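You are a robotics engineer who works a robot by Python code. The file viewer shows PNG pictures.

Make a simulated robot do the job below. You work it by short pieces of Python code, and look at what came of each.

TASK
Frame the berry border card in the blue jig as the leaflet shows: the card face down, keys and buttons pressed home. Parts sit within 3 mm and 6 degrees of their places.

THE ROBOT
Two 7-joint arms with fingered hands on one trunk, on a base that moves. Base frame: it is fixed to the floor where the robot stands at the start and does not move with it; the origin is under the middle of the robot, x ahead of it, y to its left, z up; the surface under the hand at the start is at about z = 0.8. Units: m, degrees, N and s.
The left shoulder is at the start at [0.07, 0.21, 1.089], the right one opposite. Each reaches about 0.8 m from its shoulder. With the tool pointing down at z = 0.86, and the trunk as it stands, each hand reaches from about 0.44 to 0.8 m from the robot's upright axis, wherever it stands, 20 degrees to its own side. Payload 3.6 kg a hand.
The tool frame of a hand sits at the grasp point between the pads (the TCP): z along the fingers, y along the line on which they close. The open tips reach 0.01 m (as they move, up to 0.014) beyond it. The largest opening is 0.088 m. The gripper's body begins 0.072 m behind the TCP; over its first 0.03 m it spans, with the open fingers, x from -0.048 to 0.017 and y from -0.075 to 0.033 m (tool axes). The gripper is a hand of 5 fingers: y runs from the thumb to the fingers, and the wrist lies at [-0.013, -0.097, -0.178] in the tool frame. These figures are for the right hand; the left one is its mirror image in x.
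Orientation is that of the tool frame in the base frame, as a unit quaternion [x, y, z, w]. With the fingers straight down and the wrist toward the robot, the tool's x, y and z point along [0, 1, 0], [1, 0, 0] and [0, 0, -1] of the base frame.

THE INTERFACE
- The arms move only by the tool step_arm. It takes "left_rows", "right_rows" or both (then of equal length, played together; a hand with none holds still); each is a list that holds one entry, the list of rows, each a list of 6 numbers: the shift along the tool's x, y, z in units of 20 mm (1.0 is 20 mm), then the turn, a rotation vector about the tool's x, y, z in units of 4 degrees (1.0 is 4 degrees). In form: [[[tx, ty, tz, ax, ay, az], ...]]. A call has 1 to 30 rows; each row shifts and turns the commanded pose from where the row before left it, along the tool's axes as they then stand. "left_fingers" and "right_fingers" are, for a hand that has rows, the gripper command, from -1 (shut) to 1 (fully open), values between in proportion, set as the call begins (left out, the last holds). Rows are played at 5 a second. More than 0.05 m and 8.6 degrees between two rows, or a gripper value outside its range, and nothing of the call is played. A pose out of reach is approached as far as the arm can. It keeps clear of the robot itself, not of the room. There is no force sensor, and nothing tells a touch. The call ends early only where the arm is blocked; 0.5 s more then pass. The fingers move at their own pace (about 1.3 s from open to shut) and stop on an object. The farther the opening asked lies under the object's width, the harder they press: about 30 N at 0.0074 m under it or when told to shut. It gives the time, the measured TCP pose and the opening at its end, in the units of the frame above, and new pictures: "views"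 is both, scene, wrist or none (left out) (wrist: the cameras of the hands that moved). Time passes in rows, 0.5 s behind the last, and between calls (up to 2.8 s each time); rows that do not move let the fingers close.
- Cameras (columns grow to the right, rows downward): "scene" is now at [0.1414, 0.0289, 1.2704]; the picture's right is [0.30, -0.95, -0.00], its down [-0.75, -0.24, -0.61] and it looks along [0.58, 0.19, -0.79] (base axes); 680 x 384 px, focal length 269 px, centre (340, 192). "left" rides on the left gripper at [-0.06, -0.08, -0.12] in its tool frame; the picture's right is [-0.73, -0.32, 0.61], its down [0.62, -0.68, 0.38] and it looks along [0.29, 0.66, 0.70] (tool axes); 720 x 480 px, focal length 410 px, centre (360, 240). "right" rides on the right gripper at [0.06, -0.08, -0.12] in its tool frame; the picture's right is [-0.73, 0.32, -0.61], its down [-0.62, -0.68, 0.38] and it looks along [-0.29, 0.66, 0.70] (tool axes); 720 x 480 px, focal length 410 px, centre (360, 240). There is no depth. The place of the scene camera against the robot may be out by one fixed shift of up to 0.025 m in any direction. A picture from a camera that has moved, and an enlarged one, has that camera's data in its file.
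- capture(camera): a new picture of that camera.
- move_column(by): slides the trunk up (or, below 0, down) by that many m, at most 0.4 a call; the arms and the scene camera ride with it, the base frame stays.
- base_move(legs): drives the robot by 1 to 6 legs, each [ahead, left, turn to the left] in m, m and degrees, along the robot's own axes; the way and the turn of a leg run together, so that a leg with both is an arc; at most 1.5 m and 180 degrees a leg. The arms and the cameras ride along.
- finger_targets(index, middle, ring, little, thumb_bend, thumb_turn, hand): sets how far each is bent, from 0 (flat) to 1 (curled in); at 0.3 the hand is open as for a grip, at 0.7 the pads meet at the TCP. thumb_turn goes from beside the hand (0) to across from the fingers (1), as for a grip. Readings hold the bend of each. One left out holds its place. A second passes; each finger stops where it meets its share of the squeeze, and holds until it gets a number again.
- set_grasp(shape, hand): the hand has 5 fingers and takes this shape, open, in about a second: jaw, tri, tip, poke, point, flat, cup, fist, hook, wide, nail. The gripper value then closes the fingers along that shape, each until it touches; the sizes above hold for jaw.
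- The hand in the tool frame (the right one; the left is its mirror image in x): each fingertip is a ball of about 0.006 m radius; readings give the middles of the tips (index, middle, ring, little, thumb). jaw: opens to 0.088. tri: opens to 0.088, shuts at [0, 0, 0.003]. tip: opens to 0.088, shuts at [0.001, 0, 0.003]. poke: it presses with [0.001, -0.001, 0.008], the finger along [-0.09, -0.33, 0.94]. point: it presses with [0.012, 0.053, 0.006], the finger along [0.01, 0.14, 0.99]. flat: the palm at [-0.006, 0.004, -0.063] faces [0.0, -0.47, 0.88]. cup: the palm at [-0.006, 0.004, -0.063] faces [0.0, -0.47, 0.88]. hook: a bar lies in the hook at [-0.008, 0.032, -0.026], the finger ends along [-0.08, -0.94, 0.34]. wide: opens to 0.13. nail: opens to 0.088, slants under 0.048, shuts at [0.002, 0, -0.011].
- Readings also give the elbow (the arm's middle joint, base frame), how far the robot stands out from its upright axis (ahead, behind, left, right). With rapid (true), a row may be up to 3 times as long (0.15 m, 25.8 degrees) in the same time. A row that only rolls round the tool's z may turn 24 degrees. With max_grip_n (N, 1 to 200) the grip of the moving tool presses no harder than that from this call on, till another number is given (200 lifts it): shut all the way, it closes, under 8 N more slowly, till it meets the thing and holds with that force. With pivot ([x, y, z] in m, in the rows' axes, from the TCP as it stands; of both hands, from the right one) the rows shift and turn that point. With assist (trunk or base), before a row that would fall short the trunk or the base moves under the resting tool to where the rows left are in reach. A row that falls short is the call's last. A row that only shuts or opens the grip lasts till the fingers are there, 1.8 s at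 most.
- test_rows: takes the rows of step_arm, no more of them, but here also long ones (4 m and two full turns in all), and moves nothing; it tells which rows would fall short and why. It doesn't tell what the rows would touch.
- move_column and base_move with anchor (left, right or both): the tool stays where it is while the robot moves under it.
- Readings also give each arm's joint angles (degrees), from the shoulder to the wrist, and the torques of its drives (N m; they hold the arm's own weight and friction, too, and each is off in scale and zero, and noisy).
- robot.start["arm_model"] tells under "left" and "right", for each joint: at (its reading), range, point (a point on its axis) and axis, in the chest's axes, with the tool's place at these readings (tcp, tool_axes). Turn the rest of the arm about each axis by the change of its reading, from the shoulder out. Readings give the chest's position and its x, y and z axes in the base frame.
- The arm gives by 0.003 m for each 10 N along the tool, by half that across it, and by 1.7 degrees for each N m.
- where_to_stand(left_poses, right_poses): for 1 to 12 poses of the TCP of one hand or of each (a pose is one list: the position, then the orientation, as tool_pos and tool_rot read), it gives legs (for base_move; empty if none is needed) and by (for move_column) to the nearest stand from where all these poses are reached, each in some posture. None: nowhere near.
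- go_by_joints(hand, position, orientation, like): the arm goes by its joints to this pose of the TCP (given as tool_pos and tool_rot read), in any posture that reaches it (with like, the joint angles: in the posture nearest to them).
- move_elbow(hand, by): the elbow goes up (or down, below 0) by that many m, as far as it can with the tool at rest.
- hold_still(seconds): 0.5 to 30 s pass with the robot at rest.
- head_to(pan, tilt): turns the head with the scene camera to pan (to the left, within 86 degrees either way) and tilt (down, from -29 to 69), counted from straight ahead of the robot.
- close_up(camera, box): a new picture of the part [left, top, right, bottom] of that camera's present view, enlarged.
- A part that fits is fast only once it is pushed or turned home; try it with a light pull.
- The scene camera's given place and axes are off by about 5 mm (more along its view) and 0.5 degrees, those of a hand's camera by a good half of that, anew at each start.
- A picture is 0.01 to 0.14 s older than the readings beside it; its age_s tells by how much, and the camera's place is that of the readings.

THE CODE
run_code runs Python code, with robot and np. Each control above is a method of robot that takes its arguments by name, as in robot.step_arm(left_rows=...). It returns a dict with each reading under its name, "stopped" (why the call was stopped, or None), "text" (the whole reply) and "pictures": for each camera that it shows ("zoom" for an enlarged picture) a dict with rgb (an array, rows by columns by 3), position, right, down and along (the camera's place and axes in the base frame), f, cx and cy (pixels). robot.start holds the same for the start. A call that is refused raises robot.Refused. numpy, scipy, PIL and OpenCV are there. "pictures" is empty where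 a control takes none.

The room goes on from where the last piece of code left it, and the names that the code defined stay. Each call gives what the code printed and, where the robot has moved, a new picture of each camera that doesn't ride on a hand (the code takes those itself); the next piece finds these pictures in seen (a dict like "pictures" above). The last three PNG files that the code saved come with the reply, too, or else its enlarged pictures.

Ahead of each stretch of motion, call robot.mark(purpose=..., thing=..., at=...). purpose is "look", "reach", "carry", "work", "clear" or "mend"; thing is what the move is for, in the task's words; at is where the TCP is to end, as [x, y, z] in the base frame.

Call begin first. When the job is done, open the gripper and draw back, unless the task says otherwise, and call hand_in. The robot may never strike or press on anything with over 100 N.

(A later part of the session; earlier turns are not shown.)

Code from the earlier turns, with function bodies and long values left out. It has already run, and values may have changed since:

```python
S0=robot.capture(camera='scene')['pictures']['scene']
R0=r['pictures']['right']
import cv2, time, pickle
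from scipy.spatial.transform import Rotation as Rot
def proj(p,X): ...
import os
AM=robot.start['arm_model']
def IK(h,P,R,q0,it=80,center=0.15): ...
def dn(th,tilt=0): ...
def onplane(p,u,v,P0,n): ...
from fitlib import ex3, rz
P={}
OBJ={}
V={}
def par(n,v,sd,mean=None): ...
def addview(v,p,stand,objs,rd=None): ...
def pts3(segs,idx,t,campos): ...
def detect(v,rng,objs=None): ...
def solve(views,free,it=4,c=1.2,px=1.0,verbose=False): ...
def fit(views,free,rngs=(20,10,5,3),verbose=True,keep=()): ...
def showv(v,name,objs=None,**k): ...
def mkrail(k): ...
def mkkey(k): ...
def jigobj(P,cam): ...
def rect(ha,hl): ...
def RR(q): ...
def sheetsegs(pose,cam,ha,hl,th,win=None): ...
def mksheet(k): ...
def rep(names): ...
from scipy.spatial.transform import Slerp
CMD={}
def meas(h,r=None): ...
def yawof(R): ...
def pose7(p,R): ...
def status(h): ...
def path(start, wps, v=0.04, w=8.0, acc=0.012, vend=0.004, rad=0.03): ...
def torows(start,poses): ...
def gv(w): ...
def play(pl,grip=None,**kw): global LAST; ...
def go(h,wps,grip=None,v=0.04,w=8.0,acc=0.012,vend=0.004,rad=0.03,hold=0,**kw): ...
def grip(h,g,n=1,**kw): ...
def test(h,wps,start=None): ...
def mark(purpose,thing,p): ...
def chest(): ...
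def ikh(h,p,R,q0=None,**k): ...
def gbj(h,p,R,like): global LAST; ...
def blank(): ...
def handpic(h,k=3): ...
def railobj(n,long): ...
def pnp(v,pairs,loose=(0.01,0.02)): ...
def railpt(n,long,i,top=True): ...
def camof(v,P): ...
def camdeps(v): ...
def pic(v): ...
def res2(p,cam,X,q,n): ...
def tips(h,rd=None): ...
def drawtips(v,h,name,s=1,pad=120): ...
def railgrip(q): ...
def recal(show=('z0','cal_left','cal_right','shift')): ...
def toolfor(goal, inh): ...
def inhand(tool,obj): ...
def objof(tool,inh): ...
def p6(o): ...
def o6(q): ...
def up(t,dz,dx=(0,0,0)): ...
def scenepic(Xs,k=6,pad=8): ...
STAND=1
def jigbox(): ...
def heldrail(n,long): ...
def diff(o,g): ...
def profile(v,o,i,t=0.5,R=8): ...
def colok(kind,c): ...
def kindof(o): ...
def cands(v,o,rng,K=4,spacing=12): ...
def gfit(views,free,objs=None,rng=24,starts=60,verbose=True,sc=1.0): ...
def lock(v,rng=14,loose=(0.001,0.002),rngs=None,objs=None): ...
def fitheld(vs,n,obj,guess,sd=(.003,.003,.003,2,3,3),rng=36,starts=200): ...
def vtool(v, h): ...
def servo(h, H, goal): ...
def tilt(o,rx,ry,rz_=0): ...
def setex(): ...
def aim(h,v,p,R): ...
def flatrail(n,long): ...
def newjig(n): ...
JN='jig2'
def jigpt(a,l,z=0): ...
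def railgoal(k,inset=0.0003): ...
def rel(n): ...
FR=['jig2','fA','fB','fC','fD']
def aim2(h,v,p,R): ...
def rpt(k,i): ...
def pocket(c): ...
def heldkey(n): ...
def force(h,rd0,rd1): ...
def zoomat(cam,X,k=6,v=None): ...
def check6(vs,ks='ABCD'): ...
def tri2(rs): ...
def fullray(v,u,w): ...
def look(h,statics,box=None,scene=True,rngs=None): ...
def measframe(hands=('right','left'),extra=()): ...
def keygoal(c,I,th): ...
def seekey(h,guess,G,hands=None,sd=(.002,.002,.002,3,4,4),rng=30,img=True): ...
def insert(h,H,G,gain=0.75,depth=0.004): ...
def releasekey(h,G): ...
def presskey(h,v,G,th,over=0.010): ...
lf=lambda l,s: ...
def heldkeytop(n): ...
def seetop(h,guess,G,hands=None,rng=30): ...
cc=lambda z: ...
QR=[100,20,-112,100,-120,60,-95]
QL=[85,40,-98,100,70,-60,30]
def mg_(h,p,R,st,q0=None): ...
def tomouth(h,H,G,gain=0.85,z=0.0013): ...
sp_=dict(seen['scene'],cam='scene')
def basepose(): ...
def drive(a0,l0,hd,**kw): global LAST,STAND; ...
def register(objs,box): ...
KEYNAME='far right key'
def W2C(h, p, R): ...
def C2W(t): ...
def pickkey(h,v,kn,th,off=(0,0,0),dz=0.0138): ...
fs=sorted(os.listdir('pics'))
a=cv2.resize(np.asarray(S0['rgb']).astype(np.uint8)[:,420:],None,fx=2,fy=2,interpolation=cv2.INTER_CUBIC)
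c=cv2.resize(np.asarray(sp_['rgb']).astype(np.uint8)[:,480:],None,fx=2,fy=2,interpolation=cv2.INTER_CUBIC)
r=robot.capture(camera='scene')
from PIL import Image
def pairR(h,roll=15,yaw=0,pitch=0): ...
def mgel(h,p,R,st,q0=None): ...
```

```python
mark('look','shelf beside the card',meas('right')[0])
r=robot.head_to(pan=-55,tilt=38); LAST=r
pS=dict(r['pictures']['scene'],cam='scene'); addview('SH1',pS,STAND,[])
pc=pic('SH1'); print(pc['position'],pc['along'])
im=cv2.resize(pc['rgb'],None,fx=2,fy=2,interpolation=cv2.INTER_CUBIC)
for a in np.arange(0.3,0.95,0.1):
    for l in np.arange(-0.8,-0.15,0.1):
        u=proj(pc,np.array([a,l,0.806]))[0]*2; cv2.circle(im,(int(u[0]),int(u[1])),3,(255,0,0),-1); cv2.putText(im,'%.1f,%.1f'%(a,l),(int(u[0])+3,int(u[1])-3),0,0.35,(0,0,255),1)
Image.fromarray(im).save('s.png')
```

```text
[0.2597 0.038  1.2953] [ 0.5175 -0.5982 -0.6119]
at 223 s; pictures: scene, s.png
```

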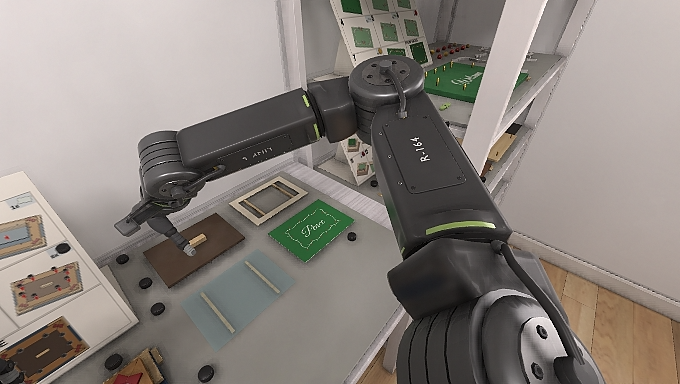

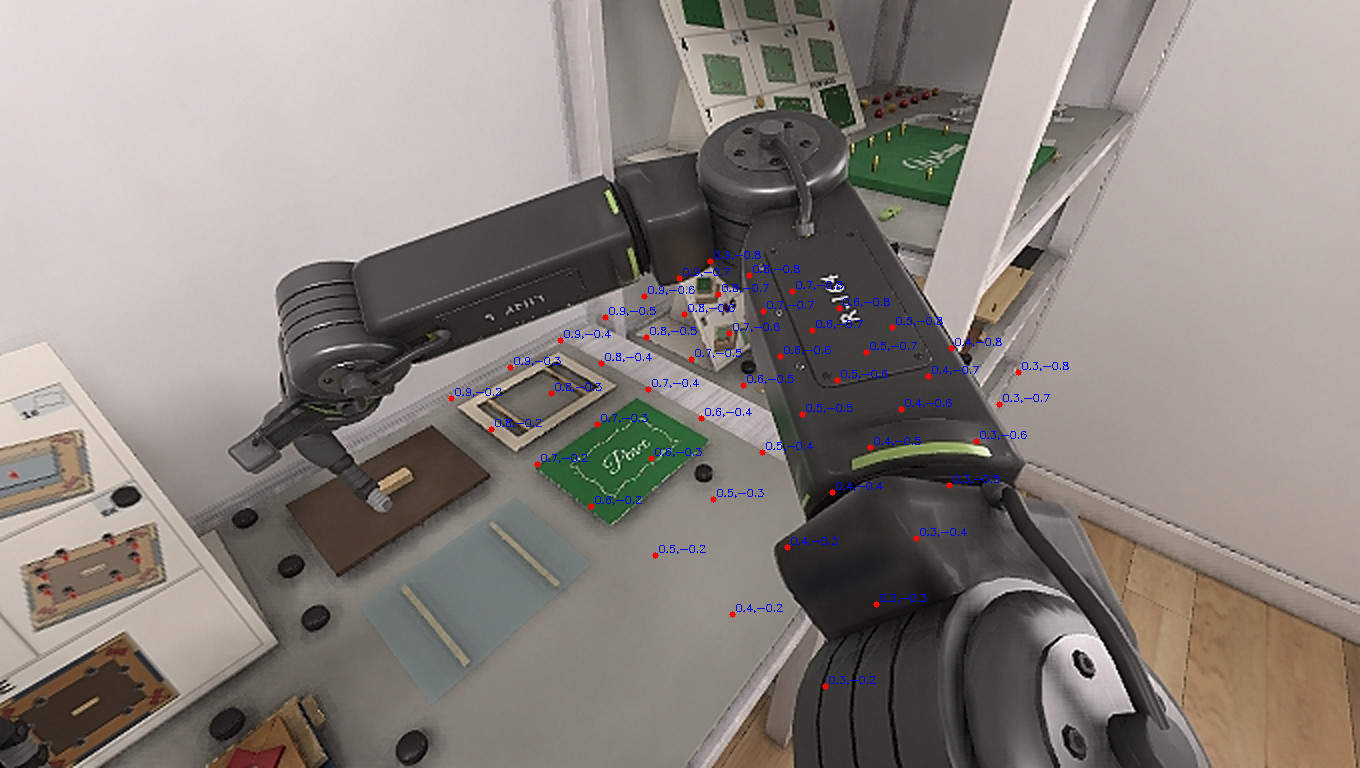

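```python
import time
t0=time.time()
J0=np.array([0.5075,0.2367]); res=[]
def tasks(roll):
    return [('left',[0.603,-0.0586+0.094,0.816],pairR('left',roll)),('right',[0.603,-0.0586-0.094,0.816],pairR('right',roll)),
     ('left',[J0[0],J0[1]+0.094,0.845],pairR('left',roll)),('right',[J0[0],J0[1]-0.094,0.845],pairR('right',roll)),
     ('right',[0.798,-0.279,0.82],dn(0)),('right',[J0[0],J0[1],0.835],dn(0)),('right',[0.783,-0.058,0.83],dn(0))]
for a0 in (0.02,0.06,0.10):
  for l0 in (0.02,0.07,0.12):
    for hd in (-12,0,10):
        o=[mgel(h,p,R,(a0,l0,hd,0)) for h,p,R in tasks(22)]
        print(a0,l0,hd,[int(x[0]) for x in o],'elbow l',[round(x[2][1],2) for x,t in zip(o,tasks(22)) if t[0]=='right'])
print(time.time()-t0); blank()
```

```text
0.02 0.02 -12 [24, 44, 25, 17, -36, -41, -22] elbow l [np.float64(-0.4), np.float64(-0.21), np.float64(-0.26), np.float64(-0.11), np.float64(-0.16)]
0.02 0.02 0 [26, 41, 31, 22, -20, 0, -5] elbow l [np.float64(-0.42), np.float64(-0.21), np.float64(-0.27), np.float64(-0.05), np.float64(-0.14)]
0.02 0.02 10 [28, 37, 38, 17, -8, 11, 22] elbow l [np.float64(-0.43), np.float64(-0.21), np.float64(-0.27), np.float64(-0.04), np.float64(-0.2)]
0.02 0.07 -12 [21, 39, 19, 25, -45, -11, -19] elbow l [np.float64(-0.37), np.float64(-0.21), np.float64(-0.23), np.float64(-0.06), np.float64(-0.13)]
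0.02 0.07 0 [24, 45, 26, 21, -37, 8, -3] elbow l [np.float64(-0.39), np.float64(-0.21), np.float64(-0.21), np.float64(-0.04), np.float64(-0.12)]
0.02 0.07 10 [27, 39, 33, 16, -36, 12, 26] elbow l [np.float64(-0.39), np.float64(-0.21), np.float64(-0.21), np.float64(-0.03), np.float64(-0.19)]
0.02 0.12 -12 [19, 26, 14, 26, -49, 4, -18] elbow l [np.float64(-0.33), np.float64(-0.21), np.float64(-0.21), np.float64(-0.04), np.float64(-0.1)]
0.02 0.12 0 [23, 33, 22, 20, -52, 14, -1] elbow l [np.float64(-0.35), np.float64(-0.22), np.float64(-0.17), np.float64(-0.03), np.float64(-0.09)]
0.02 0.12 10 [22, 36, 30, 16, -38, 13, 28] elbow l [np.float64(-0.35), np.float64(-0.22), np.float64(-0.2), np.float64(-0.02), np.float64(-0.17)]
0.06 0.02 -12 [20, 41, 17, 17, -25, -35, -8] elbow l [np.float64(-0.42), np.float64(-0.21), np.float64(-0.26), np.float64(-0.11), np.float64(-0.15)]
0.06 0.02 0 [22, 35, 23, 18, 2, 0, 23] elbow l [np.float64(-0.44), np.float64(-0.2), np.float64(-0.3), np.float64(-0.05), np.float64(-0.21)]
0.06 0.02 10 [25, 27, 29, 15, 16, 9, 29] elbow l [np.float64(-0.44), np.float64(-0.19), np.float64(-0.34), np.float64(-0.03), np.float64(-0.25)]
0.06 0.07 -12 [17, 44, 11, 22, -30, -9, -5] elbow l [np.float64(-0.39), np.float64(-0.21), np.float64(-0.25), np.float64(-0.06), np.float64(-0.12)]
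0.06 0.07 0 [20, 37, 17, 17, -23, 7, 28] elbow l [np.float64(-0.4), np.float64(-0.21), np.float64(-0.24), np.float64(-0.03), np.float64(-0.2)]
0.06 0.07 10 [23, 30, 24, 13, 3, 11, 30] elbow l [np.float64(-0.41), np.float64(-0.2), np.float64(-0.3), np.float64(-0.02), np.float64(-0.23)]
0.06 0.12 -12 [15, 35, 6, 22, -52, 4, -3] elbow l [np.float64(-0.35), np.float64(-0.21), np.float64(-0.17), np.float64(-0.04), np.float64(-0.11)]
0.06 0.12 0 [19, 40, 14, 16, -28, 13, 30] elbow l [np.float64(-0.37), np.float64(-0.22), np.float64(-0.22), np.float64(-0.02), np.float64(-0.18)]
0.06 0.12 10 [22, 34, 21, 11, -19, 12, 32] elbow l [np.float64(-0.37), np.float64(-0.22), np.float64(-0.25), np.float64(-0.01), np.float64(-0.21)]
0.1 0.02 -12 [16, 35, 11, 16, 0, -33, 16] elbow l [np.float64(-0.44), np.float64(-0.2), np.float64(-0.29), np.float64(-0.11), np.float64(-0.2)]
0.1 0.02 0 [18, 26, 15, 16, 20, -4, 28] elbow l [np.float64(-0.45), np.float64(-0.18), np.float64(-0.36), np.float64(-0.05), np.float64(-0.25)]
0.1 0.02 10 [21, 18, 21, 13, 27, 6, 25] elbow l [np.float64(-0.45), np.float64(-0.17), np.float64(-0.38), np.float64(-0.02), np.float64(-0.28)]
0.1 0.07 -12 [13, 38, 4, 19, -26, -10, 24] elbow l [np.float64(-0.41), np.float64(-0.2), np.float64(-0.23), np.float64(-0.06), np.float64(-0.19)]
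0.1 0.07 0 [16, 28, 10, 14, 9, 4, 30] elbow l [np.float64(-0.42), np.float64(-0.19), np.float64(-0.32), np.float64(-0.02), np.float64(-0.24)]
0.1 0.07 10 [19, 21, 16, 10, 16, 11, 27] elbow l [np.float64(-0.42), np.float64(-0.18), np.float64(-0.34), np.float64(-0.0), np.float64(-0.26)]
0.1 0.12 -12 [11, 41, -1, 18, -25, 2, 27] elbow l [np.float64(-0.37), np.float64(-0.21), np.float64(-0.23), np.float64(-0.03), np.float64(-0.18)]
0.1 0.12 0 [15, 32, 6, 12, -8, 12, 32] elbow l [np.float64(-0.38), np.float64(-0.21), np.float64(-0.27), np.float64(-0.01), np.float64(-0.22)]
0.1 0.12 10 [18, 26, 13, 4, 2, 12, 29] elbow l [np.float64(-0.38), np.float64(-0.2), np.float64(-0.3), np.float64(0.01), np.float64(-0.24)]
11.159646987915039
at 223 s; pictures: none, as the robot has not moved
```

```python
mark('reach','clear pane',[0.603,-0.059,0.87])
LAST=robot.set_grasp(shape='tip',hand='left'); LAST=robot.set_grasp(shape='tip',hand='right')
LAST=robot.head_to(pan=-8,tilt=48)
drive(0.0,0.09,3.0)
for h in ('left','right'): print(h,LAST[h+'_fingertips'],LAST[h+'_bend'],LAST[h+'_width'])
print(FR,[k for k in OBJ])
v=register(FR+['sp','sb','sc','sm'],np.r_[jigbox(),[[0.87,-0.37,0.81],[0.55,-0.37,0.81]]])
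showv(v,'s.png')
```

```text
drive None [-0.0021  0.089   3.039 ] [0.614, 0.267, 0.429, 0.507]
left t 228.1 pos [0.467  0.1549 0.9208] yaw -13.00 err mm [0. 0. 0.] deg [0. 0. 0.] w 0.0831 q [104.2, 35.1, -103.3, 122.9, 59.6, -69.5, 80.1] stopped None
right t 228.1 pos [ 0.5635 -0.0716  0.9306] yaw 12.48 err mm [0. 0. 0.] deg [0. 0. 0.] w 0.0818 q [115.8, 50.6, -118.9, 109.6, -109.1, 52.9, -122.0] stopped None
left [[0.0, 0.0484, 0.0027], [0.0085, -0.0028, -0.0389], [0.0217, -0.0057, -0.0464], [0.0299, -0.0072, -0.0524], [-0.0003, -0.0511, 0.0008]] [0.31, 0.93, 0.95, 0.96, 0.3, 0.97] 0.0831
right [[0.0001, 0.0494, 0.002], [-0.0081, -0.0029, -0.0394], [-0.0209, -0.0062, -0.0463], [-0.0317, -0.0078, -0.0527], [-0.0003, -0.0505, 0.0009]] [0.3, 0.93, 0.95, 0.96, 0.35, 0.98] 0.0818
['jig2', 'fA', 'fB', 'fC', 'fD'] ['rA', 'rB', 'rC', 'rD', 'k1', 'k2', 'k3', 'k4', 'jig', 'sp', 'sm', 'sc', 'sb', 'rA2', 'hA', 'hA2', 'hA3', 'hA4', 'hA5', 'pA', 'hB', 'hB2', 'pB', 'hD', 'hD2', 'hD3', 'jig2', 'fA', 'fB', 'fD', 'hC', 'hC2', 'hC3', 'fC', 'hk4', 'hk4b', 'hk4c', 'hk4d', 'hk4e', 'tA', 'tB', 'tC', 'tD', 'hk41', 'hk42', 'hk43', 'hk44', 'hk47', 'hk48', 'hk49', 'hk50', 'hk51', 'hk52', 'hk53', 'hk54', 'hk55', 'hk56', 'hk57', 'hk58', 'hk59', 'hk60', 'hk63', 'hk64', 'hk65', 'hk66', 'hk69', 'hk70', 'hk71', 'hk72']
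S73.jig2:124/142(0.5) S73.fA:116/129(0.5) S73.fB:117/124(0.3) S73.fC:113/135(0.4) S73.fD:56/64(0.3) S73.sp:75/84(0.6) S73.sb:96/98(0.3) S73.sc:85/85(0.3) S73.sm:98/119(0.3)
g [-0.48 -0.54  0.07] [-0.02  0.01 -0.09]
at 228 s; pictures: scene, s.png
```

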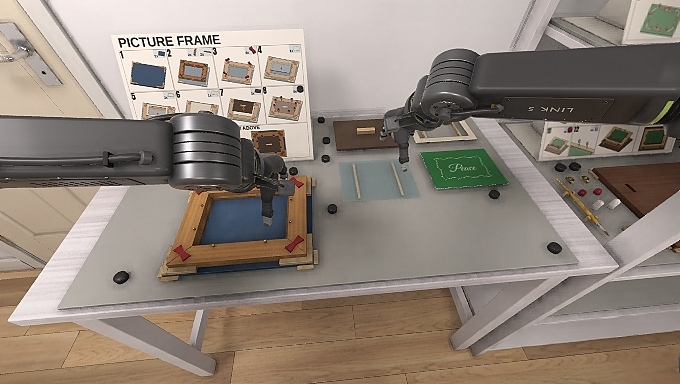

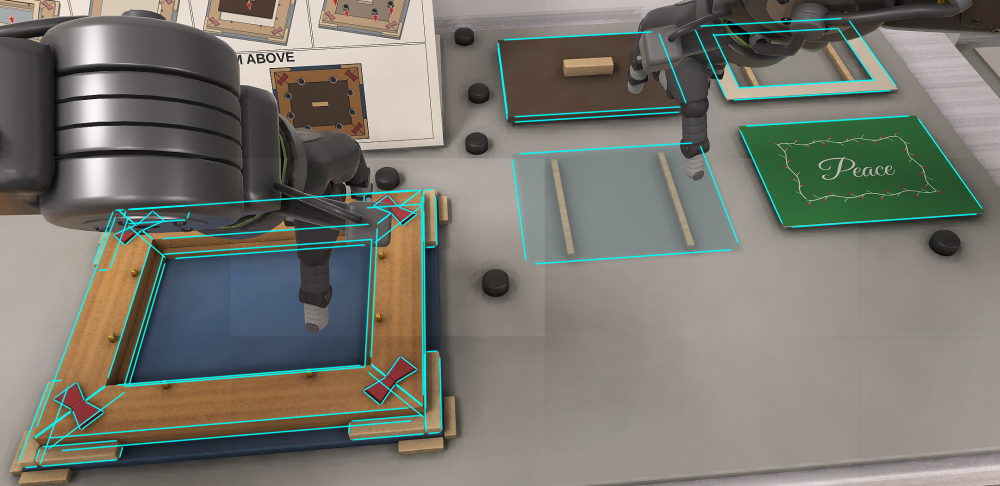

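```python
SG={'left':1,'right':-1}; ROLL=18
TIP0={h:np.array(LAST[h+'_fingertips']) for h in SG}
def endpose(h,c,yaw,half,z,roll=None,dy=0):
    # tool pose that puts the middle of index and thumb tips at half from centre c, both at height z
    t=TIP0[h]; u=t[0]-t[4]; u/=np.linalg.norm(u); R0=Rot.align_vectors([[0,1,0]],[u])[0].as_matrix()
    R=pairR(h,roll or ROLL,yaw)@R0; m=np.r_[c[:2],z]+rz(yaw)@[dy,SG[h]*half,0]
    return m-R@(t[0]+t[4])/2,R
def go2(wl,wr,grips=None,hold=0,**kw):
    pk={k:kw.pop(k) for k in('v','w','acc','vend','rad') if k in kw}
    a=path(CMD['left'],wl,**pk); b=path(CMD['right'],wr,**pk); n=max(len(a),len(b))
    def res(s,ps):
        if len(ps)==n: return ps
        Ps=np.array([s[0]]+[q[0] for q in ps]); sl=Slerp(np.arange(len(Ps)),Rot.from_matrix(np.array([s[1]]+[q[1] for q in ps])))
        return [(np.array([np.interp(x,np.arange(len(Ps)),Ps[:,k]) for k in range(3)]),sl(min(x,len(ps))).as_matrix()) for x in np.linspace(0,len(ps),n+1)[1:]]
    a=res(CMD['left'],a); b=res(CMD['right'],b)
    play({'left':a+[a[-1]]*hold,'right':b+[b[-1]]*hold},grips,**kw)
c=P['sp']; Z0=P['z0'][0]
G={h:endpose(h,c,c[2],0.0882+0.006+0.009,Z0+0.030) for h in SG}
print(robot.test_rows(left_rows=[torows(CMD['left'],[up(G['left'],0.03),G['left']])],right_rows=[torows(CMD['right'],[up(G['right'],0.03),G['right']])])['text'])
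for h in SG: print(ikh(h,*G[h]))
```

```text
every row is in reach
left fingertips at the last pose, as now bent (base frame): [[0.627, 0.191, 0.839], [0.571, 0.198, 0.875], [0.565, 0.212, 0.878], [0.561, 0.222, 0.88], [0.53, 0.168, 0.838]]
right fingertips at the last pose, as now bent (base frame): [[0.673, -0.011, 0.839], [0.626, -0.042, 0.876], [0.626, -0.057, 0.878], [0.628, -0.068, 0.881], [0.576, -0.033, 0.839]]
(array([ 78.8739,  13.2694, -89.8569,  79.921 ,  47.5281, -56.9949,  81.0929]), np.float64(2.582398792068564e-16), np.float64(24.005117367798178), array([0.351 , 0.3598, 1.0306]))
(array([  80.2765,   62.6693,  -92.1061,   93.9171, -108.6422,   40.1195, -131.7176]), np.float64(1.502776592695225e-16), np.float64(40.2823733564216), array([ 0.2539, -0.3682,  1.0591]))
at 230 s; pictures: scene
```

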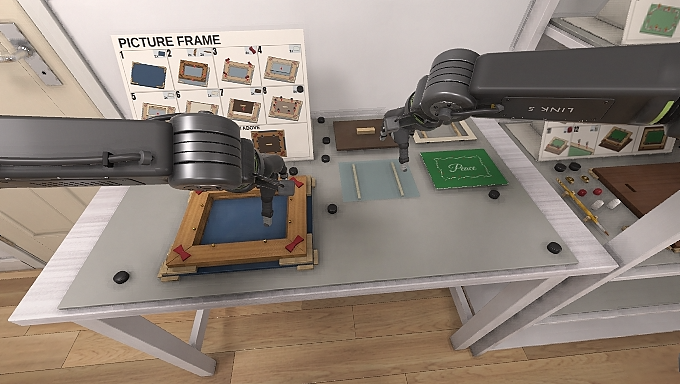

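```python
mark('reach','clear pane',(G['left'][0]+G['right'][0])/2)
go2([up(G['left'],0.035),G['left']],[up(G['right'],0.035),G['right']],v=0.03,w=6,hold=1)
print(LAST['left_elbow'],LAST['right_elbow'])
def panebox(c=None,m=0.03):
    c=P['sp'] if c is None else c
    return np.array([[c[0]+a*(0.066+m),c[1]+l*(0.088+m),z] for a in(-1,1) for l in(-1,1) for z in(Z0,Z0+0.05)])
vs=look(['left','right'],['sp','sb','sc','sm'],box=panebox())
Image.fromarray(cv2.resize(pic(vs[0])['rgb'],(1080,720),interpolation=cv2.INTER_AREA)).save('l.png')
Image.fromarray(cv2.resize(pic(vs[1])['rgb'],(1080,720),interpolation=cv2.INTER_AREA)).save('r.png')
showv(vs[2],'s.png')
for h,v in zip(SG,vs): print(h,'vtool-meas',((vtool(v,h)[0]-meas(h)[0])*1000).round(1),tips(h)[[0,4]].round(4))
```

```text
left t 233.8 pos [0.6042 0.0448 0.84  ] yaw 0.29 err mm [-0.1 -0.5 -0.3] deg [0.37 0.19 0.01] w 0.0831 q [86.5, 12.6, -100.7, 80.7, 52.4, -51.8, 87.8] stopped None
right t 233.8 pos [ 0.6054 -0.1627  0.8411] yaw -0.43 err mm [ 1.6 -0.6  1.1] deg [ 0.03 -0.07 -0.14] w 0.0818 q [101.6, 60.1, -121.0, 94.9, -104.3, 29.8, -125.3] stopped None
[0.2659, 0.4257, 1.0667] [0.3379, -0.2926, 1.1121]
L74 n 146 ex [ 2.9 -1.1  1. ] [-0.    0.06  0.05]
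R74 n 254 ex [ 1.3  0.5 -0.2] [ 0.03 -0.02  0.01]
Traceback (most recent call last):
  File "code115", line 8, in <module>
    vs=look(['left','right'],['sp','sb','sc','sm'],box=panebox())
  File "code64", line 5, in look
    v='%s%d'%(c[0].upper(),NV[0]); addview(v,scenepic(box or jigbox()) if c=='scene' else handpic(c),STAND,statics); vs.append(v)
                                                      ^^^^^^^^^^^^^^^
ValueError: The truth value of an array with more than one element is ambiguous. Use a.any() or a.all()
at 235 s; pictures: scene, 1577_zoom.png, 1578_zoom.png, 1579_zoom.png
```

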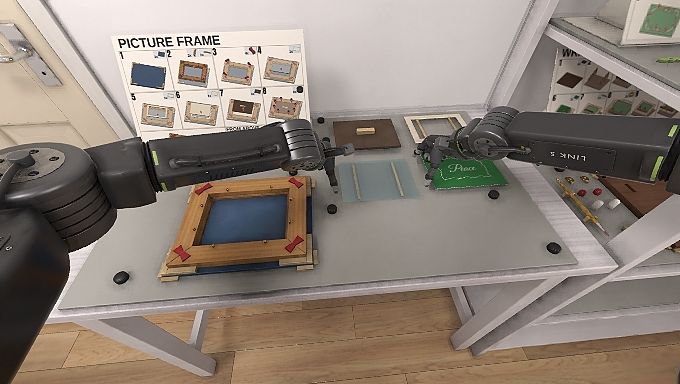

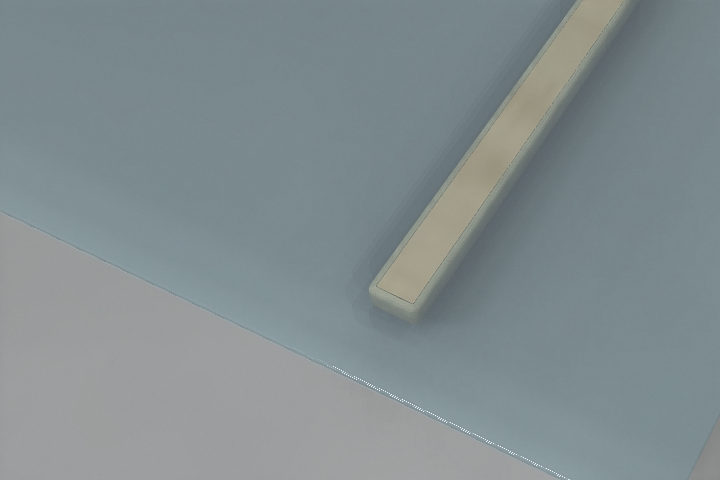

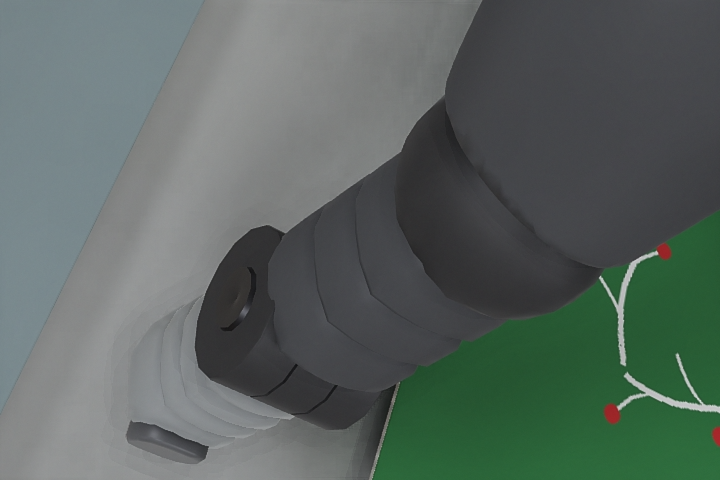

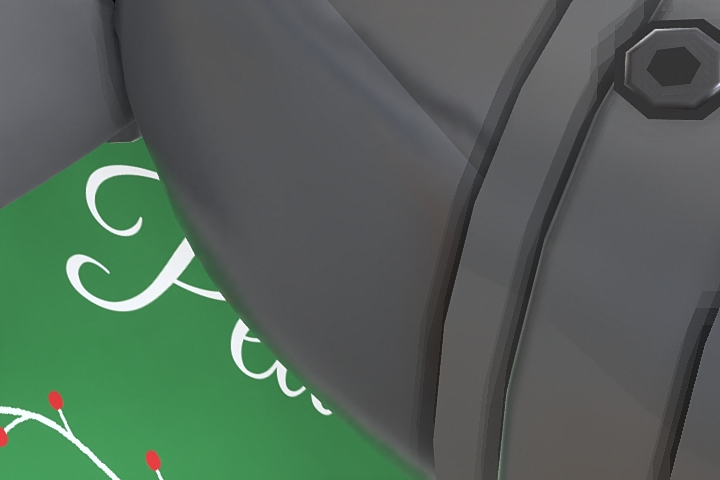

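```python
_pb=panebox
def panebox(c=None,m=0.03): return [list(x) for x in _pb(c,m)]
vs=look(['left','right'],['sp','sb','sc','sm'],box=panebox())
def small(v,name,W=1080):
    im=pic(v)['rgb']; Image.fromarray(cv2.resize(im,(W,int(W*im.shape[0]/im.shape[1])),interpolation=cv2.INTER_AREA)).save(name)
def over(v,name,objs=None,h=None,W=1200):
    pc=pic(v); im=pc['rgb'].copy()
    for o in (objs or V[v]['objs']):
        for s in OBJ[o][1](P,pc['position']):
            if s is None or min((np.array(s[0])-pc['position'])@pc['along'],(np.array(s[1])-pc['position'])@pc['along'])<0.03: continue
            u=proj(pc,np.array([s[0],s[1]])); cv2.line(im,tuple((u[0]*16).astype(int).tolist()),tuple((u[1]*16).astype(int).tolist()),(0,255,255),1,cv2.LINE_AA,4)
    if h:
        p,R=vtool(v,h); X=p+np.array(V[v]['rd'][h+'_fingertips'])@R.T
        for x,q in zip(X,proj(pc,X)): cv2.circle(im,(int(q[0]*16),int(q[1]*16)),int(16*0.006*pc['f']/((x-pc['position'])@pc['along'])),(0,255,0),2,cv2.LINE_AA,4)
    Image.fromarray(cv2.resize(im,(W,int(W*im.shape[0]/im.shape[1])),interpolation=cv2.INTER_AREA)).save(name)
over(vs[0],'l.png',h='left'); over(vs[1],'r.png',h='right'); showv(vs[2],'s.png')
for h,v in zip(SG,vs): print(h,'vtool-meas',((vtool(v,h)[0]-meas(h)[0])*1000).round(1),tips(h)[[0,4]].round(4))
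```

```text
L75 n 146 ex [ 2.9 -1.2  1. ] [-0.    0.07  0.06]
R75 n 253 ex [ 1.3  0.6 -0.1] [-0. -0. -0.]
S75 n 203 ex [ 0.2 -0.3 -0.2] [-0.05  0.02  0.09]
left vtool-meas [ 1.9 -1.8  1. ] [[0.6526 0.0443 0.8382]
 [0.5531 0.0441 0.8385]]
right vtool-meas [ 0.2 -0.1  0.2] [[ 0.6548 -0.1623  0.8397]
 [ 0.5549 -0.1623  0.8396]]
at 238 s; pictures: l.png, r.png, s.png
```

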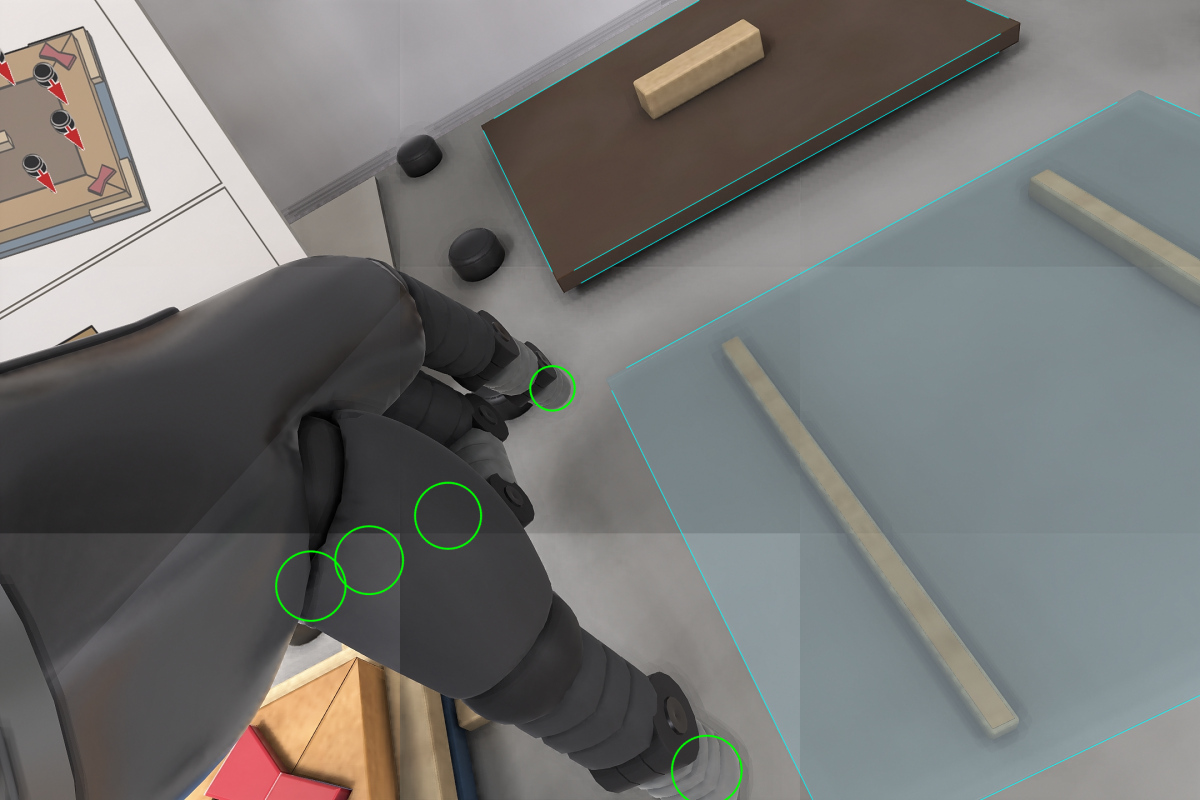

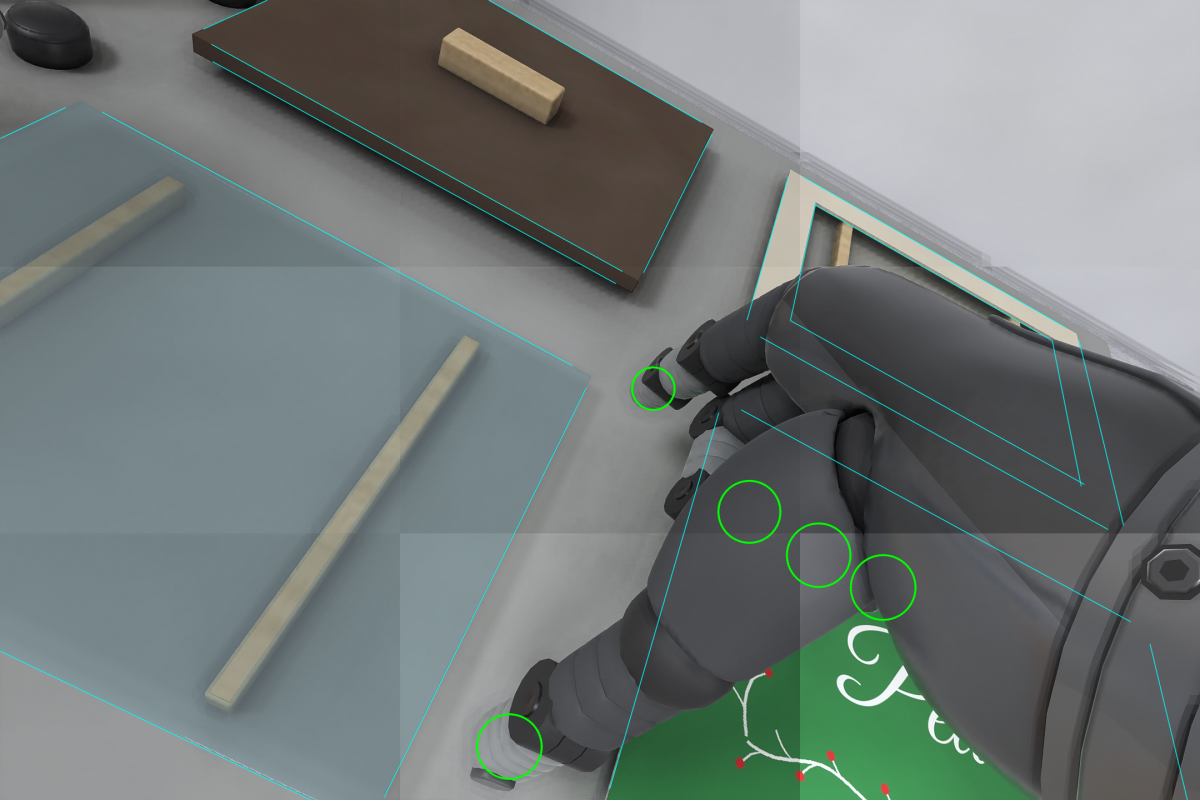

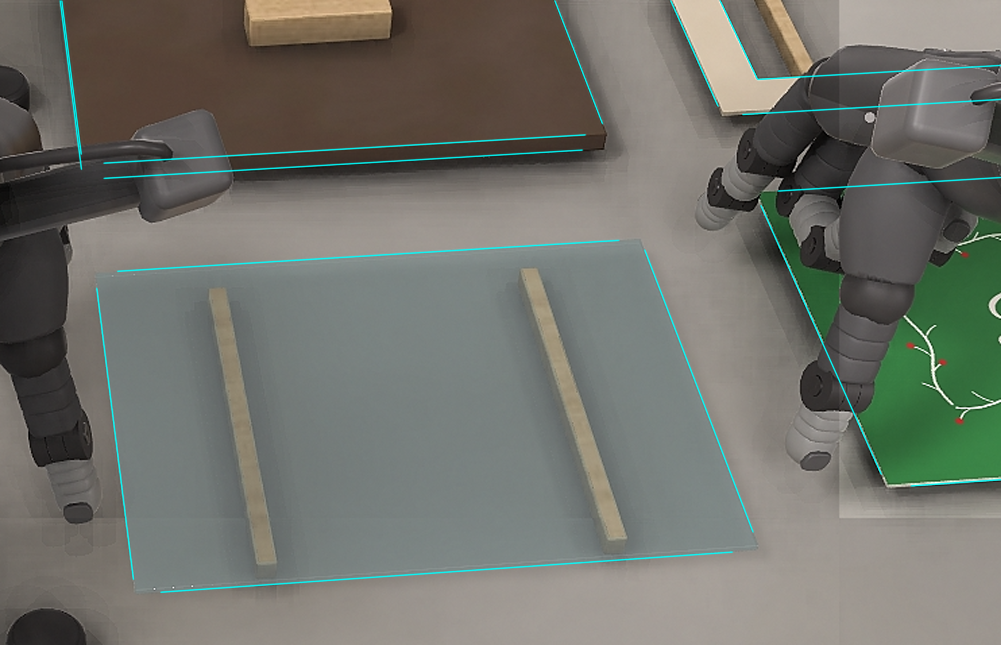

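```python
VW=dict(zip(SG,vs))
def pairaim(c,yaw,half,z,VW,**k):
    return {h:aim2(h,VW[h],*endpose(h,c,yaw,half,z,**k)) for h in SG}
A1=pairaim(c,c[2],0.0882+0.006+0.006,Z0+0.0085,VW); A2=pairaim(c,c[2],0.0882+0.006+0.0025,Z0+0.0075,VW)
go2([A1['left'],A2['left']],[A1['right'],A2['right']],v=0.008,acc=0.003,vend=0.002,rad=0.005,hold=1)
RD0=LAST
vs=look(['left','right'],['sp','sb','sc','sm'],box=panebox()); VW=dict(zip(SG,vs))
def vtips(v,h):
    p,R=vtool(v,h); return p+np.array(V[v]['rd'][h+'_fingertips'])@R.T
for h in SG: print(h,((vtips(VW[h],h)[[0,4]]-np.r_[c[:2],Z0])*1000).round(1).tolist(),((np.array(LAST[h+'_fingertips'])-TIP0[h])[[0,4]]*1000).round(1).tolist())
over(vs[0],'l.png',h='left'); over(vs[1],'r.png',h='right'); showv(vs[2],'s.png')
```

```text
left t 241.8 pos [0.6022 0.0402 0.8169] yaw 0.29 err mm [-0.2 -0.9 -0.1] deg [0.37 0.19 0.01] w 0.0831 q [83.8, 11.7, -101.2, 79.3, 49.5, -50.7, 88.9] stopped None
right t 241.8 pos [ 0.6019 -0.1547  0.8176] yaw -0.43 err mm [-0.1  0.3  1.3] deg [ 0.03 -0.07 -0.14] w 0.0818 q [98.2, 59.1, -120.9, 94.6, -109.7, 27.6, -120.5] stopped None
L76 n 130 ex [ 2.2 -2.   0.7] [ 0.07 -0.05  0.13]
R76 n 251 ex [1.9 0.2 0.1] [0.01 0.09 0.11]
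S76 n 211 ex [ 0.1 -0.3 -0.1] [-0.03  0.02  0.08]
left [[48.9, 95.8, 7.4], [-50.6, 95.5, 7.7]] [[0.0, 0.0, 0.0], [0.0, 0.0, 0.0]]
right [[48.9, -96.1, 7.7], [-51.0, -96.1, 7.8]] [[0.0, 0.0, 0.0], [0.0, 0.0, 0.0]]
at 244 s; pictures: scene, l.png, r.png, s.png
```

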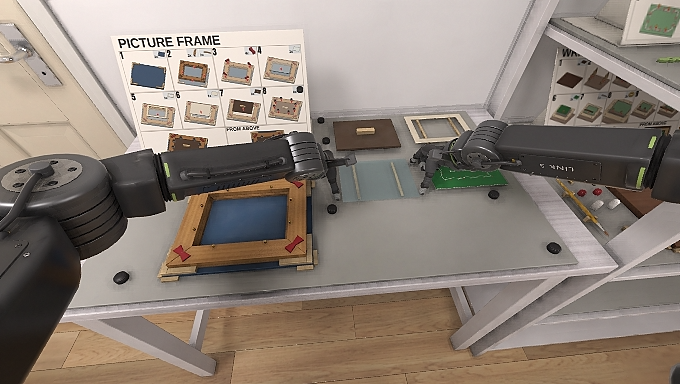

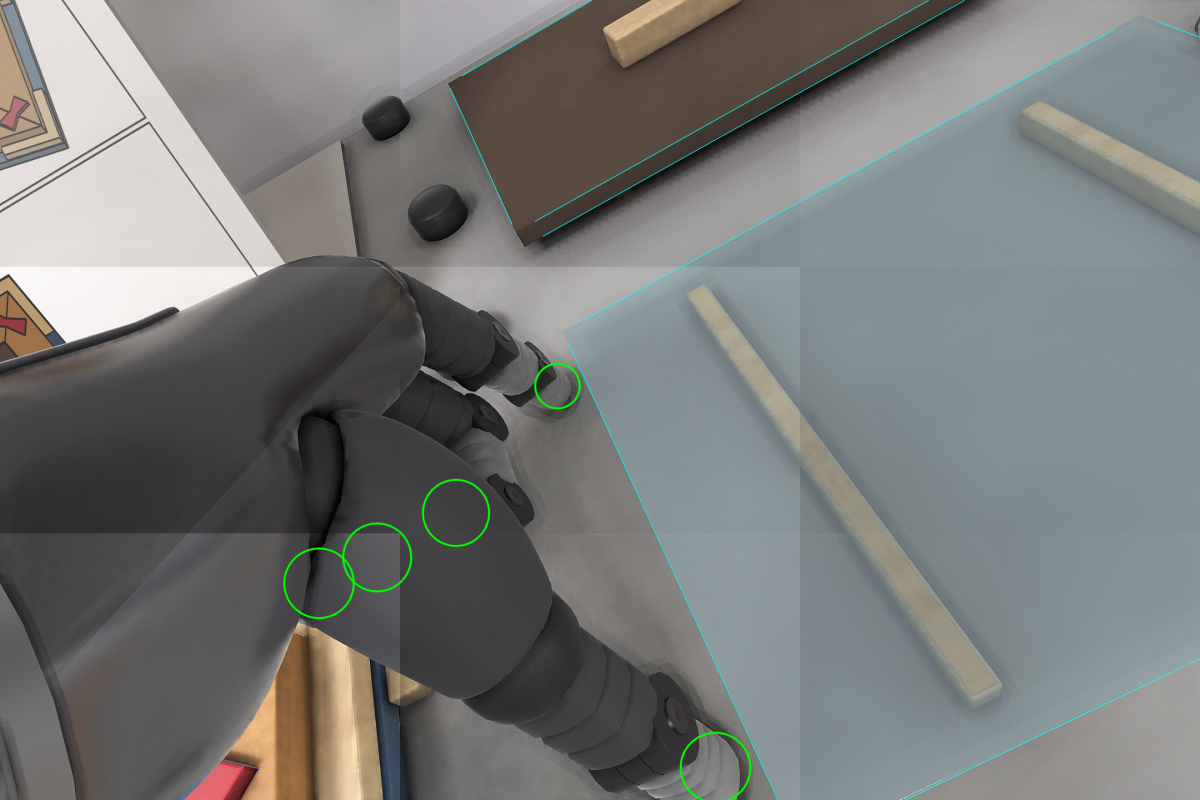

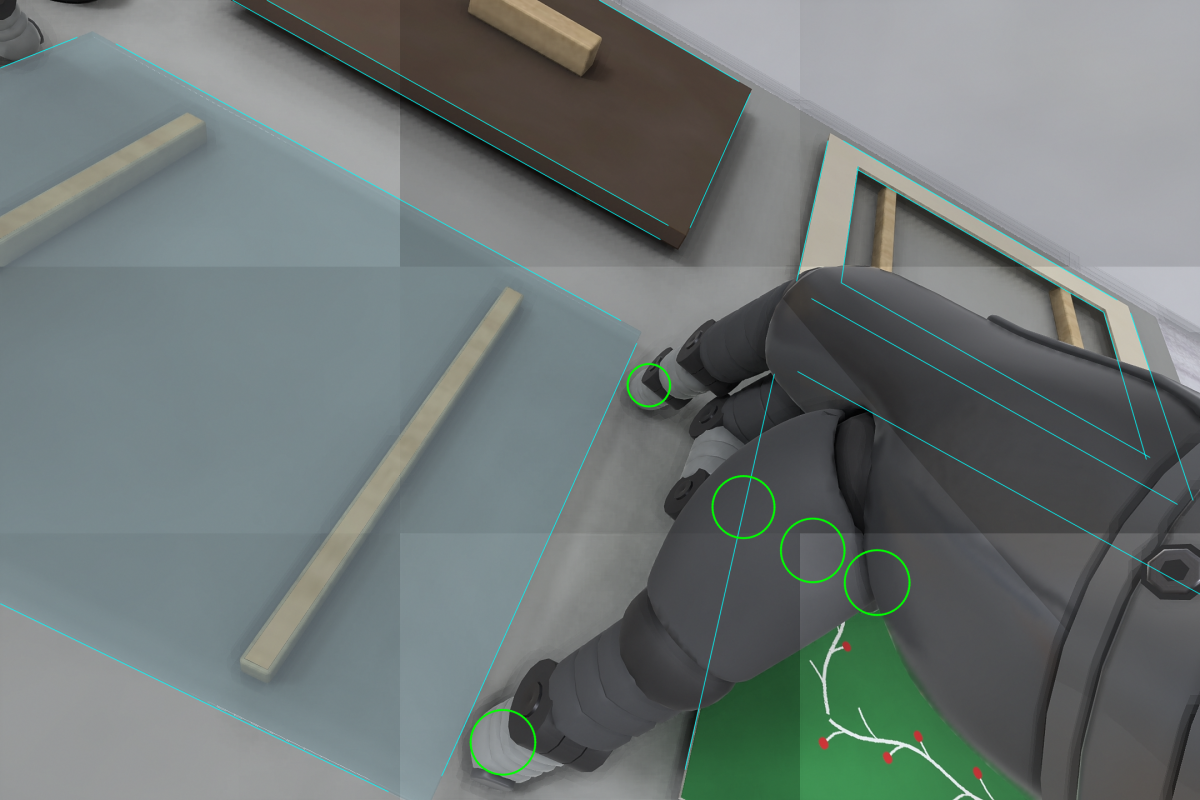

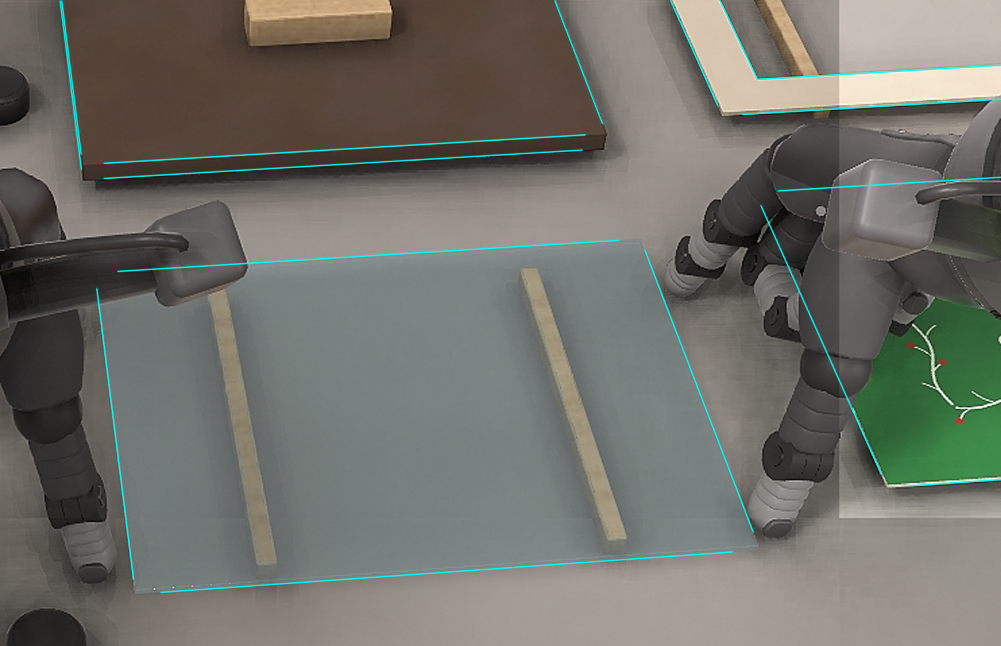

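```python
A3=pairaim(c,c[2],0.0882+0.006-0.0035,Z0+0.0070,VW)
go2([A3['left']],[A3['right']],v=0.0015,acc=0.001,vend=0.001,hold=2)
def defl():
    for h in SG: print(h,'defl',((np.array(LAST[h+'_fingertips'])-TIP0[h])[[0,4]]*1000).round(1).tolist(),'F',force(h,RD0,LAST),LAST[h+'_bend'])
    tl,tr=tips('left'),tips('right'); print('tip spans',(np.linalg.norm(tl-tr,axis=1)[[0,4]]*1000).round(1),'cmd gap',round(np.linalg.norm(CMD['left'][0]-CMD['right'][0])*1000,1),'meas gap',round(np.linalg.norm(meas('left')[0]-meas('right')[0])*1000,1))
defl()
vs=look(['left','right'],['sp','sb','sc','sm'],box=panebox()); VW=dict(zip(SG,vs))
for h in SG: print(h,((vtips(VW[h],h)[[0,4]]-np.r_[c[:2],Z0])*1000).round(1).tolist())
over(vs[0],'l.png',h='left'); over(vs[1],'r.png',h='right'); showv(vs[2],'s.png')
```

```text
left t 247.3 pos [0.6032 0.0371 0.8174] yaw 0.29 err mm [0.2 0.9 0.9] deg [0.37 0.19 0.01] w 0.0783 q [83.7, 10.8, -101.0, 78.3, 49.7, -50.8, 88.7] stopped None
right t 247.3 pos [ 0.6044 -0.1498  0.8168] yaw -0.27 err mm [ 1.1 -0.2  1.2] deg [ 0.02 -0.09  0.02] w 0.0817 q [98.0, 58.2, -120.6, 94.4, -110.2, 27.8, -119.6] stopped None
left defl [[0.2, 1.4, -0.6], [1.0, 1.3, -0.4]] F [-3.2  0.8  2.7] [0.3, 0.93, 0.95, 0.96, 0.33, 0.98]
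right defl [[0.0, 0.0, 0.0], [-0.7, 1.1, 0.3]] F [-1.6  0.3  2.4] [0.3, 0.93, 0.95, 0.96, 0.36, 0.99]
tip spans [186.2 187.5] cmd gap 185.7 meas gap 186.9
L77 n 135 ex [-0.4 -2.3  1.8] [-0.    0.31  0.29]
R77 n 230 ex [1.3 0.7 0.3] [0.09 0.01 0.12]
S77 n 209 ex [ 0.2 -0.5 -0.2] [-0.04  0.02  0.08]
left [[47.9, 93.0, 8.7], [-51.7, 93.1, 9.1]]
right [[50.9, -90.3, 7.2], [-47.9, -91.2, 6.6]]
at 249 s; pictures: scene, l.png, r.png, s.png
```

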